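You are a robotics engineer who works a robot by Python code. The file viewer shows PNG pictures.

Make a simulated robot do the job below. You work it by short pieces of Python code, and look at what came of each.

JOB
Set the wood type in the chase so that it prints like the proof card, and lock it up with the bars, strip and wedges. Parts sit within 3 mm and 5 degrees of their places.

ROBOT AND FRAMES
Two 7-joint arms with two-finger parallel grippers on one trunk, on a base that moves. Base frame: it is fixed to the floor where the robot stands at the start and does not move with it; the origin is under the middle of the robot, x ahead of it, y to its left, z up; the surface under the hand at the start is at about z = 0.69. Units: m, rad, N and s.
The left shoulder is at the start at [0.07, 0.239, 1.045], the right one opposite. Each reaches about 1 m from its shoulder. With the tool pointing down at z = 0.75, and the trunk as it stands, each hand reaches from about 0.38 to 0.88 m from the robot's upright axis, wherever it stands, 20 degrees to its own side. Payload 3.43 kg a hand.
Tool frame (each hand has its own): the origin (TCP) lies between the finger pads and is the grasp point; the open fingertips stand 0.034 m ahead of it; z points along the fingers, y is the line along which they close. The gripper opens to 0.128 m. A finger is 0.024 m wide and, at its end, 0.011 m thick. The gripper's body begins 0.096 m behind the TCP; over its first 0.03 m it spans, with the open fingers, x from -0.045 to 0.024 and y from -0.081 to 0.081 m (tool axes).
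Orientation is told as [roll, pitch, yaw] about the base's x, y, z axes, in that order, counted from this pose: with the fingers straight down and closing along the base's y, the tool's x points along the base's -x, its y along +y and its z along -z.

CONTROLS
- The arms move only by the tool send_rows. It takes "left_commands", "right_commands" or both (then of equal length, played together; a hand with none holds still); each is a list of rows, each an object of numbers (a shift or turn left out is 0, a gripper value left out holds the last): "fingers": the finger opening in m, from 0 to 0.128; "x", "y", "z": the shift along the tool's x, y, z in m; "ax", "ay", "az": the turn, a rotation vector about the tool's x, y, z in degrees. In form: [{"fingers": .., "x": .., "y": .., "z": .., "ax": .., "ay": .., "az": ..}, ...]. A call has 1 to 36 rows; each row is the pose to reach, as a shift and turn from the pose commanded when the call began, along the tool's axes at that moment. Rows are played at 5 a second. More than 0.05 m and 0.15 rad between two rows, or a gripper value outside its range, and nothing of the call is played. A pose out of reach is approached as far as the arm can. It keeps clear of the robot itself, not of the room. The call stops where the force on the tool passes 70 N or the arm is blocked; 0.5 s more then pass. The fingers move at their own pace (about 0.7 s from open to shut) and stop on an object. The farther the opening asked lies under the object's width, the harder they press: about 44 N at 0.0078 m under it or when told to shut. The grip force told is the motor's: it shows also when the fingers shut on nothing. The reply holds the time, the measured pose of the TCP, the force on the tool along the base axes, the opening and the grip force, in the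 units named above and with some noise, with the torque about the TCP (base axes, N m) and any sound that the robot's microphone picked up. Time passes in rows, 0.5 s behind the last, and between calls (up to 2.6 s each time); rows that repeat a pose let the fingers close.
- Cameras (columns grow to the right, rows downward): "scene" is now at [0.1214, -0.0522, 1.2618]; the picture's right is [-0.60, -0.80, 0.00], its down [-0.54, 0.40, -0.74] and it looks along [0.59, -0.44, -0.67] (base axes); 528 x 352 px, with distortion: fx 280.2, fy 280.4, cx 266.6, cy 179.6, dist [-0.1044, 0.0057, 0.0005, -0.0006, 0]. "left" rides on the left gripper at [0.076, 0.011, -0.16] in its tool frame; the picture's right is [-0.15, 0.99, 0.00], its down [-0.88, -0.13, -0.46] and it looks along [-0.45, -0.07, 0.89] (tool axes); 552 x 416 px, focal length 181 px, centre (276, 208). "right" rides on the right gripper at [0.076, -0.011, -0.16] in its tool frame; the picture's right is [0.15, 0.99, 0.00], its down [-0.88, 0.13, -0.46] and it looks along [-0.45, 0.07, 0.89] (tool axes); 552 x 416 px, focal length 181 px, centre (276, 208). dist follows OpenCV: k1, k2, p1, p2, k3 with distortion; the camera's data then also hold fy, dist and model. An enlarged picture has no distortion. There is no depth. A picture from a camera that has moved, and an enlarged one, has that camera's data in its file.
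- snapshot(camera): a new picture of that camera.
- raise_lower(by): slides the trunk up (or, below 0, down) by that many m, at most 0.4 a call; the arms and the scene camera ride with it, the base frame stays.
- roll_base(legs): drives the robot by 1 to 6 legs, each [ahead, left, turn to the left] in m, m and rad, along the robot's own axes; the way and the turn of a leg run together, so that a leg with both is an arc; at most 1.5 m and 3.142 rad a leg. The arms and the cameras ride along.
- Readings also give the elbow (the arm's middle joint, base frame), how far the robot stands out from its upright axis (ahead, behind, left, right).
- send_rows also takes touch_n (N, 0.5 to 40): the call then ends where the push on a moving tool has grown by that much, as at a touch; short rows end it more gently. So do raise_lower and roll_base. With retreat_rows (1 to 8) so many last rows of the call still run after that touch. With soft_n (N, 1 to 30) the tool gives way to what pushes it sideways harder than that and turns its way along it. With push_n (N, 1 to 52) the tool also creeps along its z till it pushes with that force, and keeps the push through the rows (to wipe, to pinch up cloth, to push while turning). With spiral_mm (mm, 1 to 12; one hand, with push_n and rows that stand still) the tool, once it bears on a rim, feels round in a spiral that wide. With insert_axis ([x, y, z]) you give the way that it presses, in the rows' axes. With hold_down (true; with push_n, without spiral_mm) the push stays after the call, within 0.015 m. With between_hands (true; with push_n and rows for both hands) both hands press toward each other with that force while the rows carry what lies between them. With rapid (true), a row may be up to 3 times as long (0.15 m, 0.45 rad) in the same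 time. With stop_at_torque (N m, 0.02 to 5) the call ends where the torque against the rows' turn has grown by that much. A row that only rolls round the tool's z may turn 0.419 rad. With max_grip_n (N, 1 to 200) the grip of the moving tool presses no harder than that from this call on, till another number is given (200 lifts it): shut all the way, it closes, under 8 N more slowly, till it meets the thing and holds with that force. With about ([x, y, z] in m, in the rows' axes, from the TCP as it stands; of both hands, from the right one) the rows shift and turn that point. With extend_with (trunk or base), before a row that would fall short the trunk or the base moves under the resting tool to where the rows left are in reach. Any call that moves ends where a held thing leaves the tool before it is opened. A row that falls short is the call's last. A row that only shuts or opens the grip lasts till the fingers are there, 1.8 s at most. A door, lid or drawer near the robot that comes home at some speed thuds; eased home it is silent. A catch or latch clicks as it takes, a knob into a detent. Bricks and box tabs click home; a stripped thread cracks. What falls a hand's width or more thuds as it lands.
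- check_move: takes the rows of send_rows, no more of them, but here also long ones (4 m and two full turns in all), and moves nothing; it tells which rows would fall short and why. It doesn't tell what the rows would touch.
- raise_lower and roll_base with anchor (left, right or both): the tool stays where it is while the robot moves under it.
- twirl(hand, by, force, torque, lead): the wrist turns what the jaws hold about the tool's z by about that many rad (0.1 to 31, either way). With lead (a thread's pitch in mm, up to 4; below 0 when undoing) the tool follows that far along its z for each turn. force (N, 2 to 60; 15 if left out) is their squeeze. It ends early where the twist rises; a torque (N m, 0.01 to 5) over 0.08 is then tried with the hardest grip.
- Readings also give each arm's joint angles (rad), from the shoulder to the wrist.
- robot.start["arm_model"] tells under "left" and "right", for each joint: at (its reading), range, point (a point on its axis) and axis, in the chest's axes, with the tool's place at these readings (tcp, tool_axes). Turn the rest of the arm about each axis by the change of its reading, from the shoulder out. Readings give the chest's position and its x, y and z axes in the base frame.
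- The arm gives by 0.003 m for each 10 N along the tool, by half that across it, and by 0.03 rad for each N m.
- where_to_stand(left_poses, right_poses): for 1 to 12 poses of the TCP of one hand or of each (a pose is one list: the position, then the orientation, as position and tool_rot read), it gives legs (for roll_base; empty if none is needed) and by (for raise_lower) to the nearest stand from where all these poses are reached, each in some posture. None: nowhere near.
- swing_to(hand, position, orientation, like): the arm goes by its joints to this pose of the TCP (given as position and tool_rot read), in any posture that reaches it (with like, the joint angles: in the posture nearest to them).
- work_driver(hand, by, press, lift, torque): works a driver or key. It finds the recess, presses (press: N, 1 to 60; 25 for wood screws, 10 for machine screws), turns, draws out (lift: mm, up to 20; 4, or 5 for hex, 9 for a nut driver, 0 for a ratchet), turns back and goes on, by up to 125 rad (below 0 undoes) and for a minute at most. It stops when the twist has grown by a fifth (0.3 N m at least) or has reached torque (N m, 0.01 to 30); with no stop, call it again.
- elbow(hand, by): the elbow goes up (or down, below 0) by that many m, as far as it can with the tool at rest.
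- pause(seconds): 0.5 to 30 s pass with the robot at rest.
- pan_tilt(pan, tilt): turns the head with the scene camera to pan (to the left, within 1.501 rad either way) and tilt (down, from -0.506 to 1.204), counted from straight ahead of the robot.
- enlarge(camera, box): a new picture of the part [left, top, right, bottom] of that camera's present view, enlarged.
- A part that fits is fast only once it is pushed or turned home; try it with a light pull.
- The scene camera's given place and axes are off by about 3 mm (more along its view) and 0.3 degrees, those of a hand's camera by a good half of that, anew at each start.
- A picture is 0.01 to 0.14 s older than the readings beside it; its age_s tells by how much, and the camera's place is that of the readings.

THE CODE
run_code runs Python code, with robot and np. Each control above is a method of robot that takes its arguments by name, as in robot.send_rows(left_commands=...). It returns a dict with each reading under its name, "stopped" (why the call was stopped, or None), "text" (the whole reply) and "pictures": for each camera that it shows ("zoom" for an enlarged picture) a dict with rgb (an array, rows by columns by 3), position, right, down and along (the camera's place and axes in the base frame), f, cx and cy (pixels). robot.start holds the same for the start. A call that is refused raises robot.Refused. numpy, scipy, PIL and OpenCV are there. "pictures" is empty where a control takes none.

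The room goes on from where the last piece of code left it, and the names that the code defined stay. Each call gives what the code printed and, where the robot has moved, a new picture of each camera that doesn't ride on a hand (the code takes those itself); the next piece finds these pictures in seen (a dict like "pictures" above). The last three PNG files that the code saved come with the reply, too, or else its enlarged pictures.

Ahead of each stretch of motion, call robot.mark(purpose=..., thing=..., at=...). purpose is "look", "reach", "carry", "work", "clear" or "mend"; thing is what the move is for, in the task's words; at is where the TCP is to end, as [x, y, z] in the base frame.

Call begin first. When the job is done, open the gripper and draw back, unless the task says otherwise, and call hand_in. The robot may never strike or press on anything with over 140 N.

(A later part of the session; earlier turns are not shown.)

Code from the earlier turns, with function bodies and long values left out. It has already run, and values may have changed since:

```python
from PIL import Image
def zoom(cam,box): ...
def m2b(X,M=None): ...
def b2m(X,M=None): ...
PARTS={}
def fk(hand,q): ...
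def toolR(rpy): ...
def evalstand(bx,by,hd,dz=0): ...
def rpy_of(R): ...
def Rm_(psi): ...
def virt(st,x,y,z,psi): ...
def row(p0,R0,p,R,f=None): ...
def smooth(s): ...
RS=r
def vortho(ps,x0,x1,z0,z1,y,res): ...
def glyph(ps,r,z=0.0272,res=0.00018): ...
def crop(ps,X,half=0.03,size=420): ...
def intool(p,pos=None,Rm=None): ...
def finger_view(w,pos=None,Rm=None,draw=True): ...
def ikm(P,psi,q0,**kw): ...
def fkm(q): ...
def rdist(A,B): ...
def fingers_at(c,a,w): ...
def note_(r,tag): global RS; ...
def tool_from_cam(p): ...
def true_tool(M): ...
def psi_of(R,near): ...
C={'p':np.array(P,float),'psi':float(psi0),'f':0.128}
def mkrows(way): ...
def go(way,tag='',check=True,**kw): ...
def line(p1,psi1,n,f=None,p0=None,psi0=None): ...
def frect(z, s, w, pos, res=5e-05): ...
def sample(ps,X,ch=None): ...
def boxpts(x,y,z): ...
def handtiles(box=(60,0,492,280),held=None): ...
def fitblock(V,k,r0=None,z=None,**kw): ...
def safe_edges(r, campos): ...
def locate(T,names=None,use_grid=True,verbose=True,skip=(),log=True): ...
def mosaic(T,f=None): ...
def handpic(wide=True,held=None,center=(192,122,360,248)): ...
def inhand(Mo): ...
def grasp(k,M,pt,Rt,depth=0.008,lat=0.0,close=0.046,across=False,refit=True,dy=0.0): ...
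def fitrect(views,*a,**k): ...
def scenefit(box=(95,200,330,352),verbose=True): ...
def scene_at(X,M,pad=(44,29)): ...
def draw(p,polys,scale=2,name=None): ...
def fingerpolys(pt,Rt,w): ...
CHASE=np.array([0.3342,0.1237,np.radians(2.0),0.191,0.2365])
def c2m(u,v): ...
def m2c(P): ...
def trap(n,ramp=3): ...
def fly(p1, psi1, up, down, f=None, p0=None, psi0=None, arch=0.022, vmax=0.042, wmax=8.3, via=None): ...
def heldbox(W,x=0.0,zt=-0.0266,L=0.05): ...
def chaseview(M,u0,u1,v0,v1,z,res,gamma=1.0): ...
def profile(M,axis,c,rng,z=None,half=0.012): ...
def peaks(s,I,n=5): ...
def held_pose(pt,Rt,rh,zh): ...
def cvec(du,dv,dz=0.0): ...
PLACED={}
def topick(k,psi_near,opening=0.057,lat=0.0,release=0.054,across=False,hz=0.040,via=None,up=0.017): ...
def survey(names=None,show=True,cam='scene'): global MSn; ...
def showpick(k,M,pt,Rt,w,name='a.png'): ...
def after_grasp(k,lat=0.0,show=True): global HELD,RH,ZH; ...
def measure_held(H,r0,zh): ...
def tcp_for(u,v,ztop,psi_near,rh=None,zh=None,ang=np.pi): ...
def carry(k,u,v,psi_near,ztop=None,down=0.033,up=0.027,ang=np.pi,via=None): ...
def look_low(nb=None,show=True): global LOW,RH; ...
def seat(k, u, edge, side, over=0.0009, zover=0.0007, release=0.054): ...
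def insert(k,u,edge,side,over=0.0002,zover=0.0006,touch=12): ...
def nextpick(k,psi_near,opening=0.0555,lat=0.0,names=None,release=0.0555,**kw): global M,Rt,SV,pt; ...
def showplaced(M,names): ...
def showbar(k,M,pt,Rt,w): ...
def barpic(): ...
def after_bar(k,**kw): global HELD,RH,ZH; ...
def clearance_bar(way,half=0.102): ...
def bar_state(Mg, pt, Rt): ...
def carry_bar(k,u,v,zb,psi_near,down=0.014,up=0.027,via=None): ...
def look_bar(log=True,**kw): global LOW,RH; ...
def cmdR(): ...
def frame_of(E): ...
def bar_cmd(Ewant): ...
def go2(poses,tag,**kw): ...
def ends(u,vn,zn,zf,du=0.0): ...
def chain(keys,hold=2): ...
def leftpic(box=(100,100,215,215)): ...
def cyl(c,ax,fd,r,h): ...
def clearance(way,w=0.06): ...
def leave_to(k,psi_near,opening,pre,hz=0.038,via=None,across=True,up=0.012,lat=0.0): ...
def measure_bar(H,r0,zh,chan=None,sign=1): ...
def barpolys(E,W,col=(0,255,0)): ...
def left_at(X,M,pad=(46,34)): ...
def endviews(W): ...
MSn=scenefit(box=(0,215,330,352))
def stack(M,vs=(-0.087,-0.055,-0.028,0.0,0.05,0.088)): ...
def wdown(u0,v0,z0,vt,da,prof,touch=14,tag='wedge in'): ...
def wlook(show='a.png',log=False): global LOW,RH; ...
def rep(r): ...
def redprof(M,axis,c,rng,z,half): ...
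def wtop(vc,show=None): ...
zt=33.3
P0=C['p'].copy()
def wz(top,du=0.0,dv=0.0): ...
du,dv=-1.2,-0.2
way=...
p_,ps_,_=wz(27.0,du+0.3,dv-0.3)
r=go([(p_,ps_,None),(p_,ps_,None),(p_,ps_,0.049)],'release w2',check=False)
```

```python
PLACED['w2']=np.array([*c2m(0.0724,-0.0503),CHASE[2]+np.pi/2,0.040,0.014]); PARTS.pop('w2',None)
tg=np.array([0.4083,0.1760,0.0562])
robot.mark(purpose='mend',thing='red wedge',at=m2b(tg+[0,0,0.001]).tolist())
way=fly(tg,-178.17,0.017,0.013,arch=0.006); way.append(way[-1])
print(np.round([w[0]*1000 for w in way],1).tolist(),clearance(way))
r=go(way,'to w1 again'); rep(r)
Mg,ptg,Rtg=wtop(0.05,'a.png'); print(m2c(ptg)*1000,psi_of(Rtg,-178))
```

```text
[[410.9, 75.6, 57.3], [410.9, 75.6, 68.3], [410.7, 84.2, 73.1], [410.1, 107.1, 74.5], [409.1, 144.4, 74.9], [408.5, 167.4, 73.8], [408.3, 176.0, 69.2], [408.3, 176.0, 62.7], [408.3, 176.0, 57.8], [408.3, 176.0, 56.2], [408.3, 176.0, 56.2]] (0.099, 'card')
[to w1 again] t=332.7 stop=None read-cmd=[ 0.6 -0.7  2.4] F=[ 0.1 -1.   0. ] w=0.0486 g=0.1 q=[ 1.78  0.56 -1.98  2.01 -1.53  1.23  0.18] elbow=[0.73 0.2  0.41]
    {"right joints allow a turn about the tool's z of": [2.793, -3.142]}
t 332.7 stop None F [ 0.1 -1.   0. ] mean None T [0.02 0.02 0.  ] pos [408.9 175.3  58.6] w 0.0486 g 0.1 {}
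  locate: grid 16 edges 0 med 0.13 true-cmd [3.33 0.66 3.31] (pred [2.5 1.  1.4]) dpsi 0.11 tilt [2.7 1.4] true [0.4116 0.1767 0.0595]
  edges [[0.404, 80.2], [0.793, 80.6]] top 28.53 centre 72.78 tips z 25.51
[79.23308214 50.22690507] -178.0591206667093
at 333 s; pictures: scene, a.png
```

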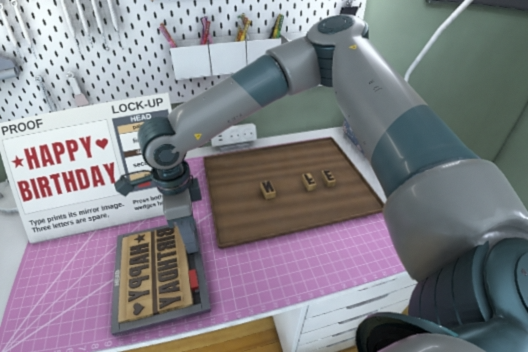

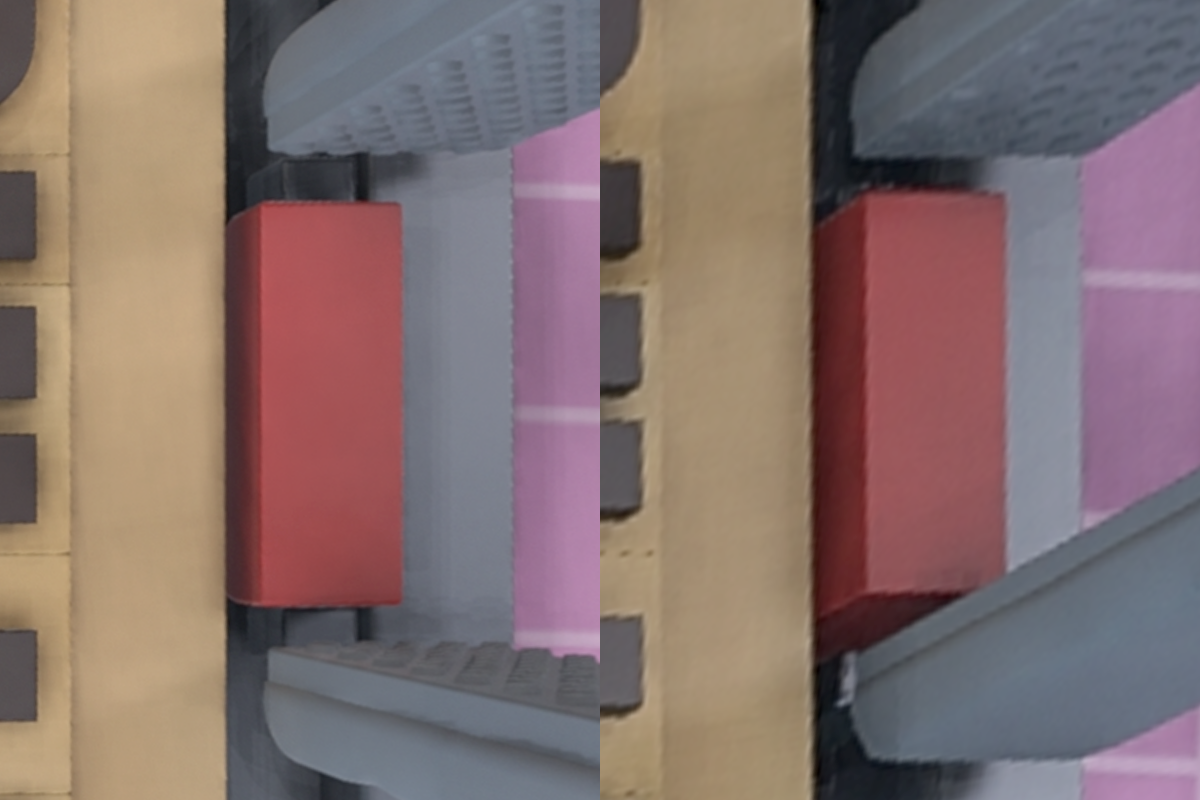

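```python
P0=C['p']+np.array([0,0,-0.001]); R_free=b2m(RS['right_position'])[2]-0.001
def wq(dz,du=0.0,dv=0.0,f=None): return (P0+cvec(du*1e-3,dv*1e-3,dz*1e-3),C['psi'],f)
du,dv=-0.4,-0.1
way=[wq(0,0,dv),wq(0,0,dv,0.030),wq(4,du*.5,dv),wq(11,du,dv),wq(14.5,du,dv),wq(12.5,du,dv),wq(7,du,dv),wq(2,du,dv),wq(-1.8,du,dv),wq(-5.5,du*.5,dv),wq(-9,0,dv),wq(-11.5,0,dv),wq(-11.5,0,dv),wq(-11.5,0,dv)]
robot.mark(purpose='mend',thing='red wedge',at=m2b(wq(-1.5)[0]).tolist())
r=go(way,'re-press w1',check=False); rep(r)
sunk=(b2m(r['right_position'])[2]-R_free)*1000; print('hand sank',sunk)
Ml=leftpic(); print('left edge',[redprof(Ml,'u',0.073,(v0-0.004,v0+0.004),0.0275,0.013)[1] for v0 in (0.052,0.06,-0.048,-0.04)])
Image.fromarray(chaseview(Ml,0.03,0.105,-0.12,0.12,0.0275,0.0002,0.8)).save('l.png')
```

```text
[re-press w1] t=335.8 stop=None read-cmd=[-0.8 -0.5 12.7] F=[ 3.3  3.2 21.6] w=0.0388 g=39.2 q=[ 1.78  0.56 -1.99  2.01 -1.55  1.22  0.18] elbow=[0.72 0.21 0.41]
    {'left_mean force': [0.05, 0.0, -0.09], 'right_mean force': [2.69, -3.37, 20.51], "right joints allow a turn about the tool's z of": [2.793, -3.142], 'heard': 'snap'}
t 335.8 stop None F [ 3.3  3.2 21.6] mean [ 2.18  3.72 20.51] T [0.09 0.05 0.01] pos [407.5 175.4  56.4] w 0.0388 g 39.2 {'heard': 'snap'}
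hand sank -1.2000000000000899
left edge [79.25, 79.3, 79.55, 79.5]
at 336 s; pictures: scene, l.png
```

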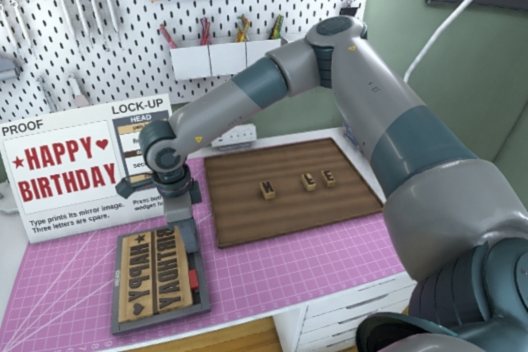

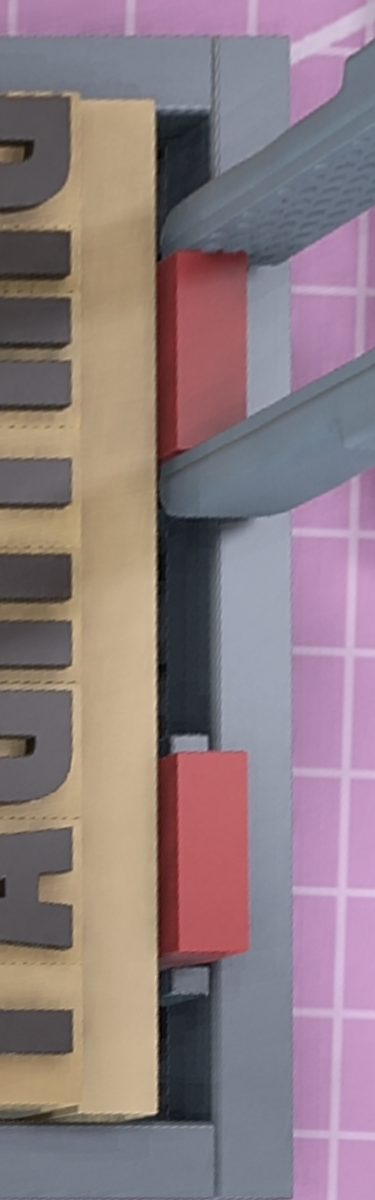

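```python
robot.mark(purpose='work',thing='red wedge',at=m2b(wq(-0.5)[0]).tolist())
way=[wq(-7,0,0.1),wq(-3,0,0.3),wq(-1.2,0,0.4),wq(-0.6,0,0.4),wq(-0.6,0,0.4),wq(-0.6,0,0.4),wq(-0.6,0,0.4)]
r=go(way,'pull w1',check=False); rep(r)
Mg,ptg,Rtg=wtop(0.05,'a.png')
```

```text
[pull w1] t=337.3 stop=None read-cmd=[-0.9 -0.7  1.8] F=[-0.8 -2.8 -0.7] w=0.0387 g=39.3 q=[ 1.78  0.56 -1.99  2.01 -1.54  1.22  0.18] elbow=[0.72 0.21 0.41]
    {'left_mean force': [-0.18, 0.21, -0.03], 'right_mean force': [-1.43, 0.85, -0.59], "right joints allow a turn about the tool's z of": [2.793, -3.142]}
t 337.3 stop None F [-0.8 -2.8 -0.7] mean [-0.28 -1.64 -0.59] T [ 0.12  0.1  -0.05] pos [407.4 175.7  56.4] w 0.0387 g 39.3 {}
  locate: grid 17 edges 0 med 0.12 true-cmd [ 2.88 -0.41  1.31] (pred [2.5 1.  1.4]) dpsi 0.04 tilt [0.1 2.8] true [0.4112 0.176  0.0559]
  edges [[0.413, 79.325], [0.793, 79.275]] top 27.37 centre 72.38 tips z 21.91
at 337 s; pictures: scene, a.png
```

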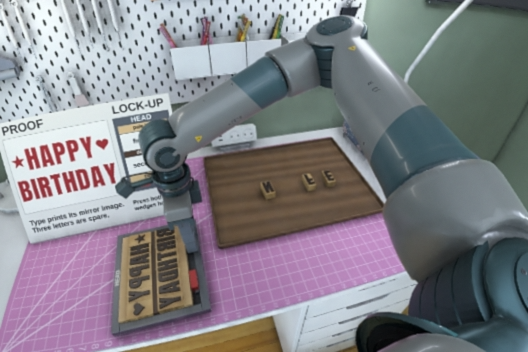

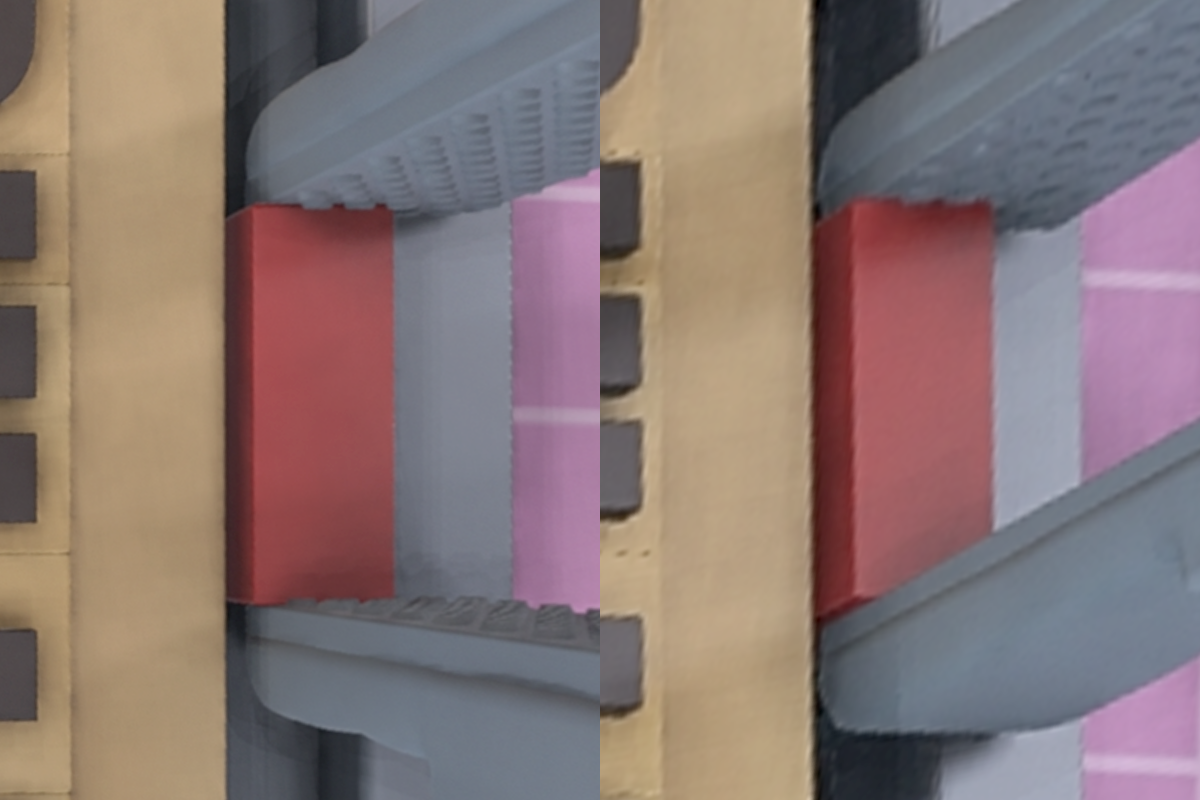

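```python
r=go([wq(0.0,0,0.2)]*4,'pull w1',check=False); rep(r)
Mg,ptg,Rtg=wtop(0.05,'a.png')
```

```text
[pull w1] t=338.2 stop=None read-cmd=[-1.  -0.5  1.2] F=[-1.7 -1.7 -3. ] w=0.0387 g=39.0 q=[ 1.78  0.56 -1.99  2.01 -1.54  1.22  0.18] elbow=[0.72 0.21 0.41]
    {'left_mean force': [-0.04, -0.18, -0.28], 'right_mean force': [-1.87, 1.87, -3.24], "right joints allow a turn about the tool's z of": [2.793, -3.142]}
t 338.2 stop None F [-1.7 -1.7 -3. ] mean [-1.07 -2.42 -3.24] T [ 0.12  0.07 -0.06] pos [407.3 175.7  56.4] w 0.0387 g 39.0 {}
  locate: grid 17 edges 0 med 0.12 true-cmd [ 2.84 -0.21  0.7 ] (pred [2.5 1.  1.4]) dpsi 0.01 tilt [1.1 2.2] true [0.4111 0.176  0.0559]
  edges [[0.414, 79.325], [0.794, 79.275]] top 27.37 centre 72.38 tips z 21.90
at 338 s; pictures: scene, a.png
```

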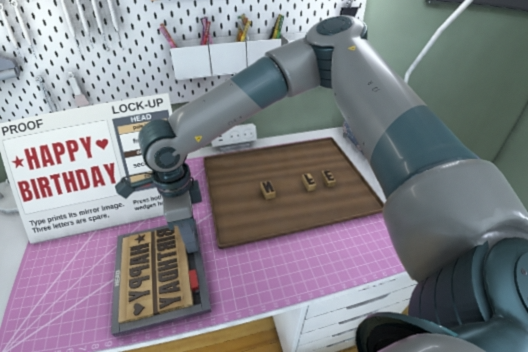

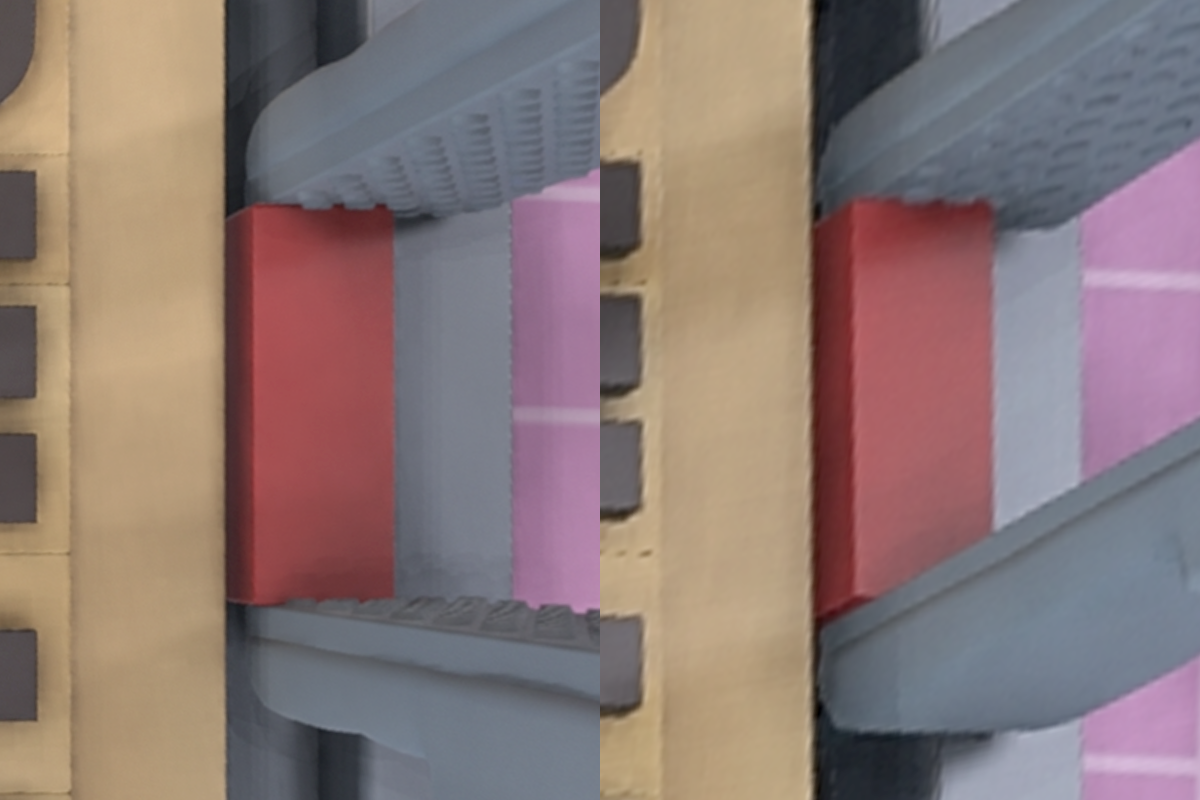

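```python
robot.mark(purpose='clear',thing='red wedge',at=m2b(wq(-1.6)[0]).tolist())
r=go([wq(-1.7,0,0),wq(-1.7,0,0),wq(-1.7,0,0,0.049)],'release w1',check=False); rep(r)
Mg,ptg,Rtg=wtop(0.05,'a.png')
```

```text
[release w1] t=339.1 stop=None read-cmd=[-0.8 -1.6  1.1] F=[-0.3  0.5  0.1] w=0.0484 g=0.0 q=[ 1.78  0.56 -1.99  2.01 -1.55  1.22  0.18] elbow=[0.73 0.2  0.41]
    {'left_mean force': [-0.19, -0.21, -0.08], 'right_mean force': [-0.02, 0.11, 0.07], "right joints allow a turn about the tool's z of": [2.793, -3.142]}
t 339.1 stop None F [-0.3  0.5  0.1] mean [-0.1  -0.06  0.07] T [0.01 0.   0.01] pos [407.5 174.4  54.6] w 0.0484 g 0.0 {}
  locate: grid 15 edges 0 med 0.11 true-cmd [ 2.85 -0.39  1.61] (pred [2.5 1.  1.4]) dpsi -0.04 tilt [2.3 2.7] true [0.4112 0.1756 0.0551]
  edges [[0.417, 79.375], [0.794, 79.3]] top 27.30 centre 72.46 tips z 21.11
at 339 s; pictures: scene, a.png
```

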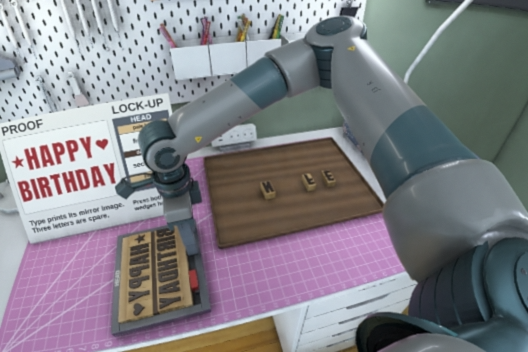

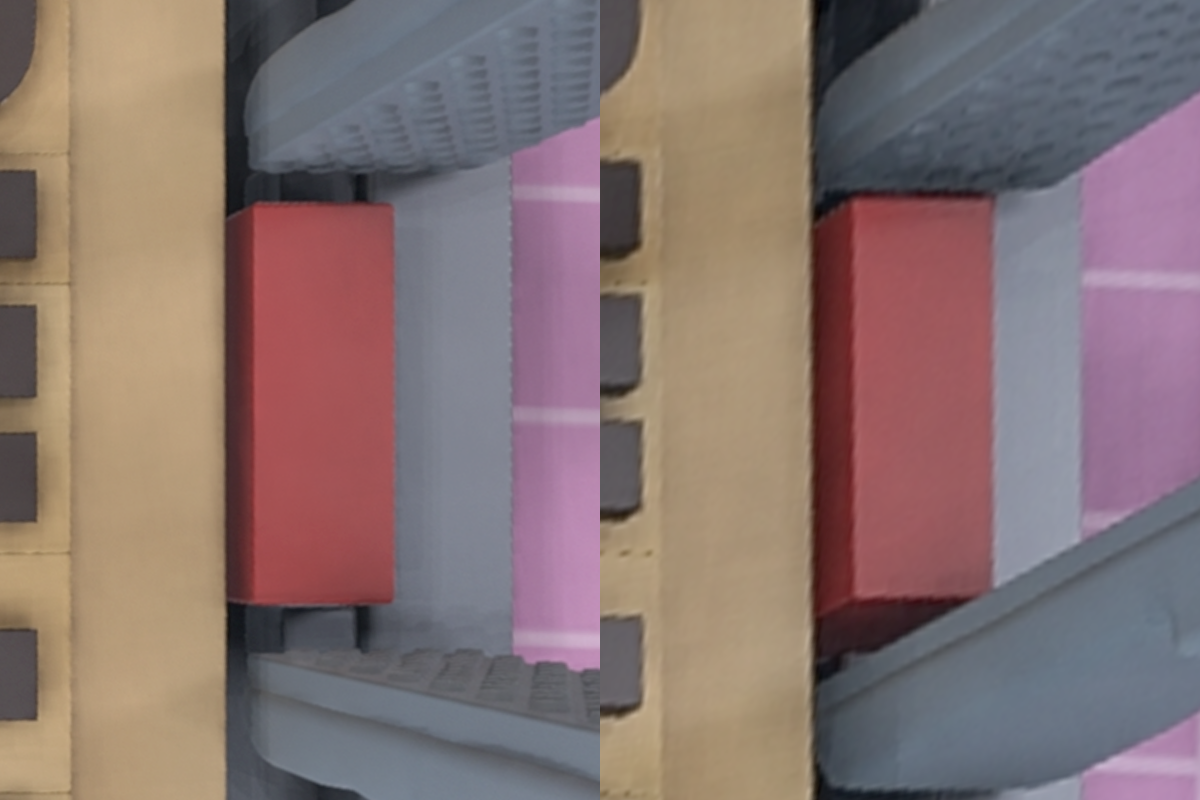

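```python
p0=C['p'].copy(); ps=C['psi']
way=[(p0+np.array(d),ps,f) for d,f in(((0,0.0003,0.005),None),((0,0.0003,0.018),None),((0.002,0,0.042),None),((0.012,-0.002,0.074),0.08),((0.032,-0.006,0.104),0.08),((0.055,-0.011,0.127),0.08),((0.072,-0.014,0.140),0.08),((0.08,-0.015,0.145),0.08))]
print(clearance(way))
robot.mark(purpose='clear',thing='red wedge',at=m2b(way[-1][0]).tolist())
r=go(way,'draw back'); rep(r)
out=survey()
Ml=leftpic(); print('left wedge edges',[redprof(Ml,'u',0.073,(v0-0.004,v0+0.004),0.0275,0.013)[1] for v0 in (0.052,0.06,-0.048,-0.04)])
# the form as it would print, beside the card
img=chaseview(MSn,-0.105,0.105,-0.125,0.125,0.0293,0.0003,0.9); pr=np.rot90(img,-1)[:,::-1]
card=zoom('scene',[0,92,195,245])['rgb']
Image.fromarray(np.ascontiguousarray(pr)).save('print.png'); Image.fromarray(card).save('card.png')
```

```text
(0.099, 'card')
[draw back] t=341.2 stop=None read-cmd=[ 0.6 -1.4  1.5] F=[ 0.7 -1.1 -0.5] w=0.0795 g=0.0 q=[ 2.04  0.78 -1.89  2.16 -1.29  1.41  0.08] elbow=[0.83 0.16 0.48]
    {"right joints allow a turn about the tool's z of": [3.142, -3.142]}
t 341.2 stop None F [ 0.7 -1.1 -0.5] mean None T [-0.02  0.05  0.01] pos [488.9 159.6 200. ] w 0.0795 g 0.0 {}
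  scene heart: u -38.01 v -86.65 yaw 0.06 size 50.2x32.0 v-edges -102.63 -70.67 [6, 6, 10, 10]
  scene Y2: u -38.05 v -56.22 yaw 0.01 size 50.3x27.3 v-edges -69.88 -42.56 [5, 5, 10, 10]
  scene P1: u -38.09 v -27.82 yaw 0.05 size 50.2x27.8 v-edges -41.74 -13.90 [5, 5, 9, 1]
  scene P2: u -38.12 v -1.93 yaw -0.03 size 50.2x27.5 v-edges -15.69 11.82 [5, 5, 9, 2]
  scene A2: u -38.11 v 26.78 yaw 0.04 size 50.2x28.4 v-edges 12.61 40.96 [5, 5, 10, 7]
  scene H1: u -38.08 v 54.61 yaw -0.01 size 50.3x27.9 v-edges 40.66 68.57 [5, 5, 1, 10]
  scene star: u -38.16 v 85.98 yaw 0.04 size 50.1x32.2 v-edges 69.89 102.06 [6, 6, 10, 10]
  scene B: u 21.94 v 88.80 yaw -0.00 size 50.1x26.8 v-edges 75.41 102.20 [5, 5, 10, 2]
  scene I: u 21.96 v 68.78 yaw -0.01 size 49.9x13.2 v-edges 62.19 75.36 [3, 3, 9, 0]
  scene R: u 22.00 v 48.85 yaw -0.03 size 50.1x27.2 v-edges 35.24 62.46 [5, 5, 2, 0]
  scene T: u 22.00 v 22.89 yaw -0.17 size 50.1x23.8 v-edges 10.97 34.81 [4, 4, 10, 6]
  scene H2: u 22.08 v -2.20 yaw 0.12 size 50.1x27.0 v-edges -15.68 11.28 [5, 5, 6, 0]
  scene D: u 22.12 v -29.65 yaw 0.17 size 50.1x29.5 v-edges -44.37 -14.92 [5, 5, 2, 0]
  scene A1: u 22.15 v -57.69 yaw 0.13 size 50.1x28.2 v-edges -71.81 -43.57 [5, 5, 6, 10]
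  scene Y1: u 22.19 v -86.60 yaw 0.05 size 50.1x27.9 v-edges -100.56 -72.64 [5, 5, 10, 10]
  scene bar1: u -71.36 v -0.12 yaw 0.02 size 204.0x16.0 v-edges -8.13 7.90 [3, 3, 40, 0]
  scene strip: u -7.07 v 0.14 yaw 0.08 size 204.0x10.8 v-edges -5.27 5.54 [0, 3, 26, 5]
  scene bar2: u 55.47 v -0.12 yaw 0.09 size 203.9x15.5 v-edges -7.90 7.65 [3, 3, 40, 40]
  scene w1: u 72.09 v 50.34 yaw -0.09 size 40.0x14.3 v-edges 43.18 57.50 [3, 3, 8, 6]
  scene w2: u 72.51 v -49.92 yaw 0.33 size 40.1x14.8 v-edges -57.32 -42.53 [3, 3, 8, 7]
left wedge edges [79.35, 79.3, 79.55, 79.5]
at 341 s; pictures: scene, s.png, print.png, card.png
```

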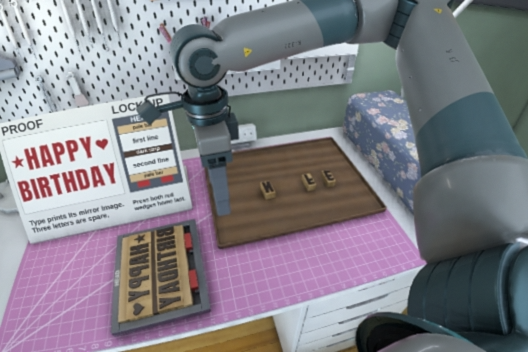

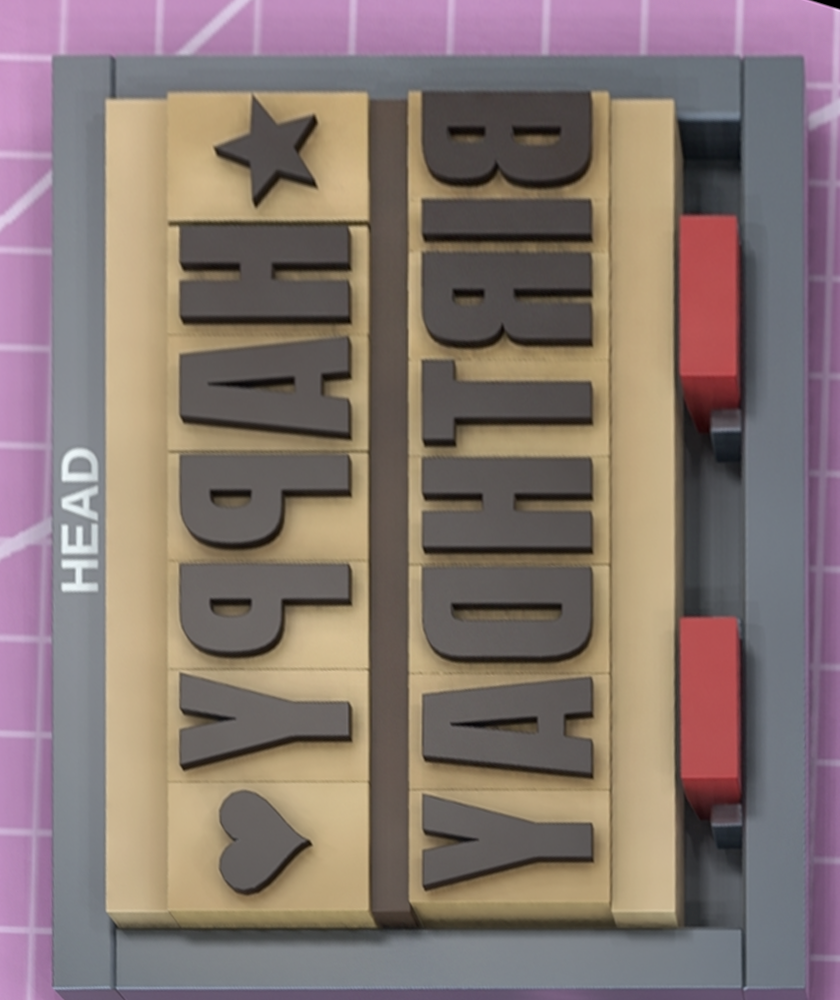

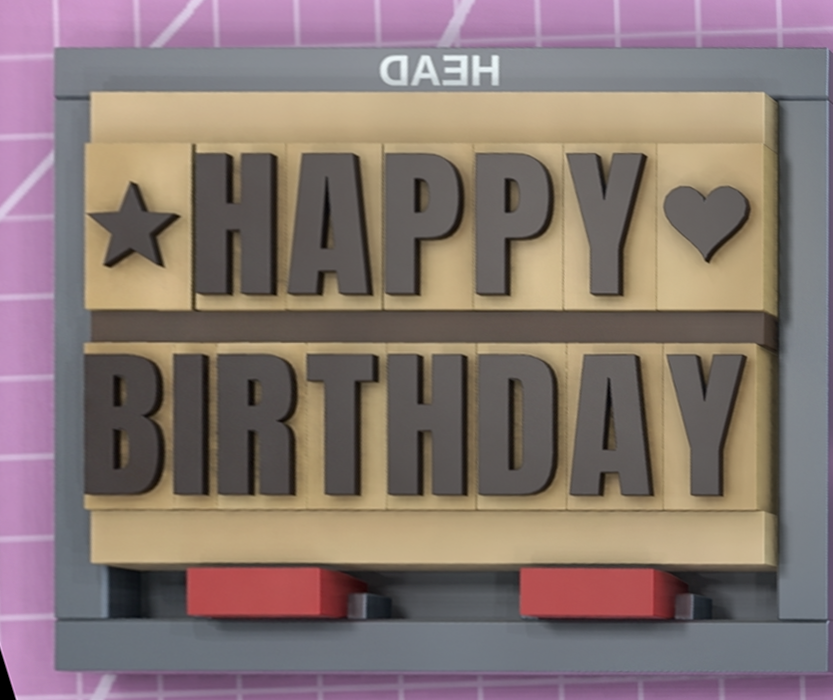

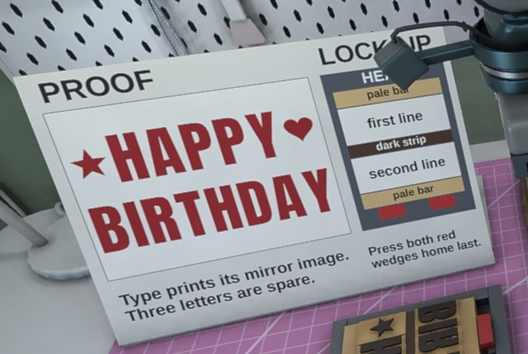

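Request:
hand_in()

```text
Handed in.
```

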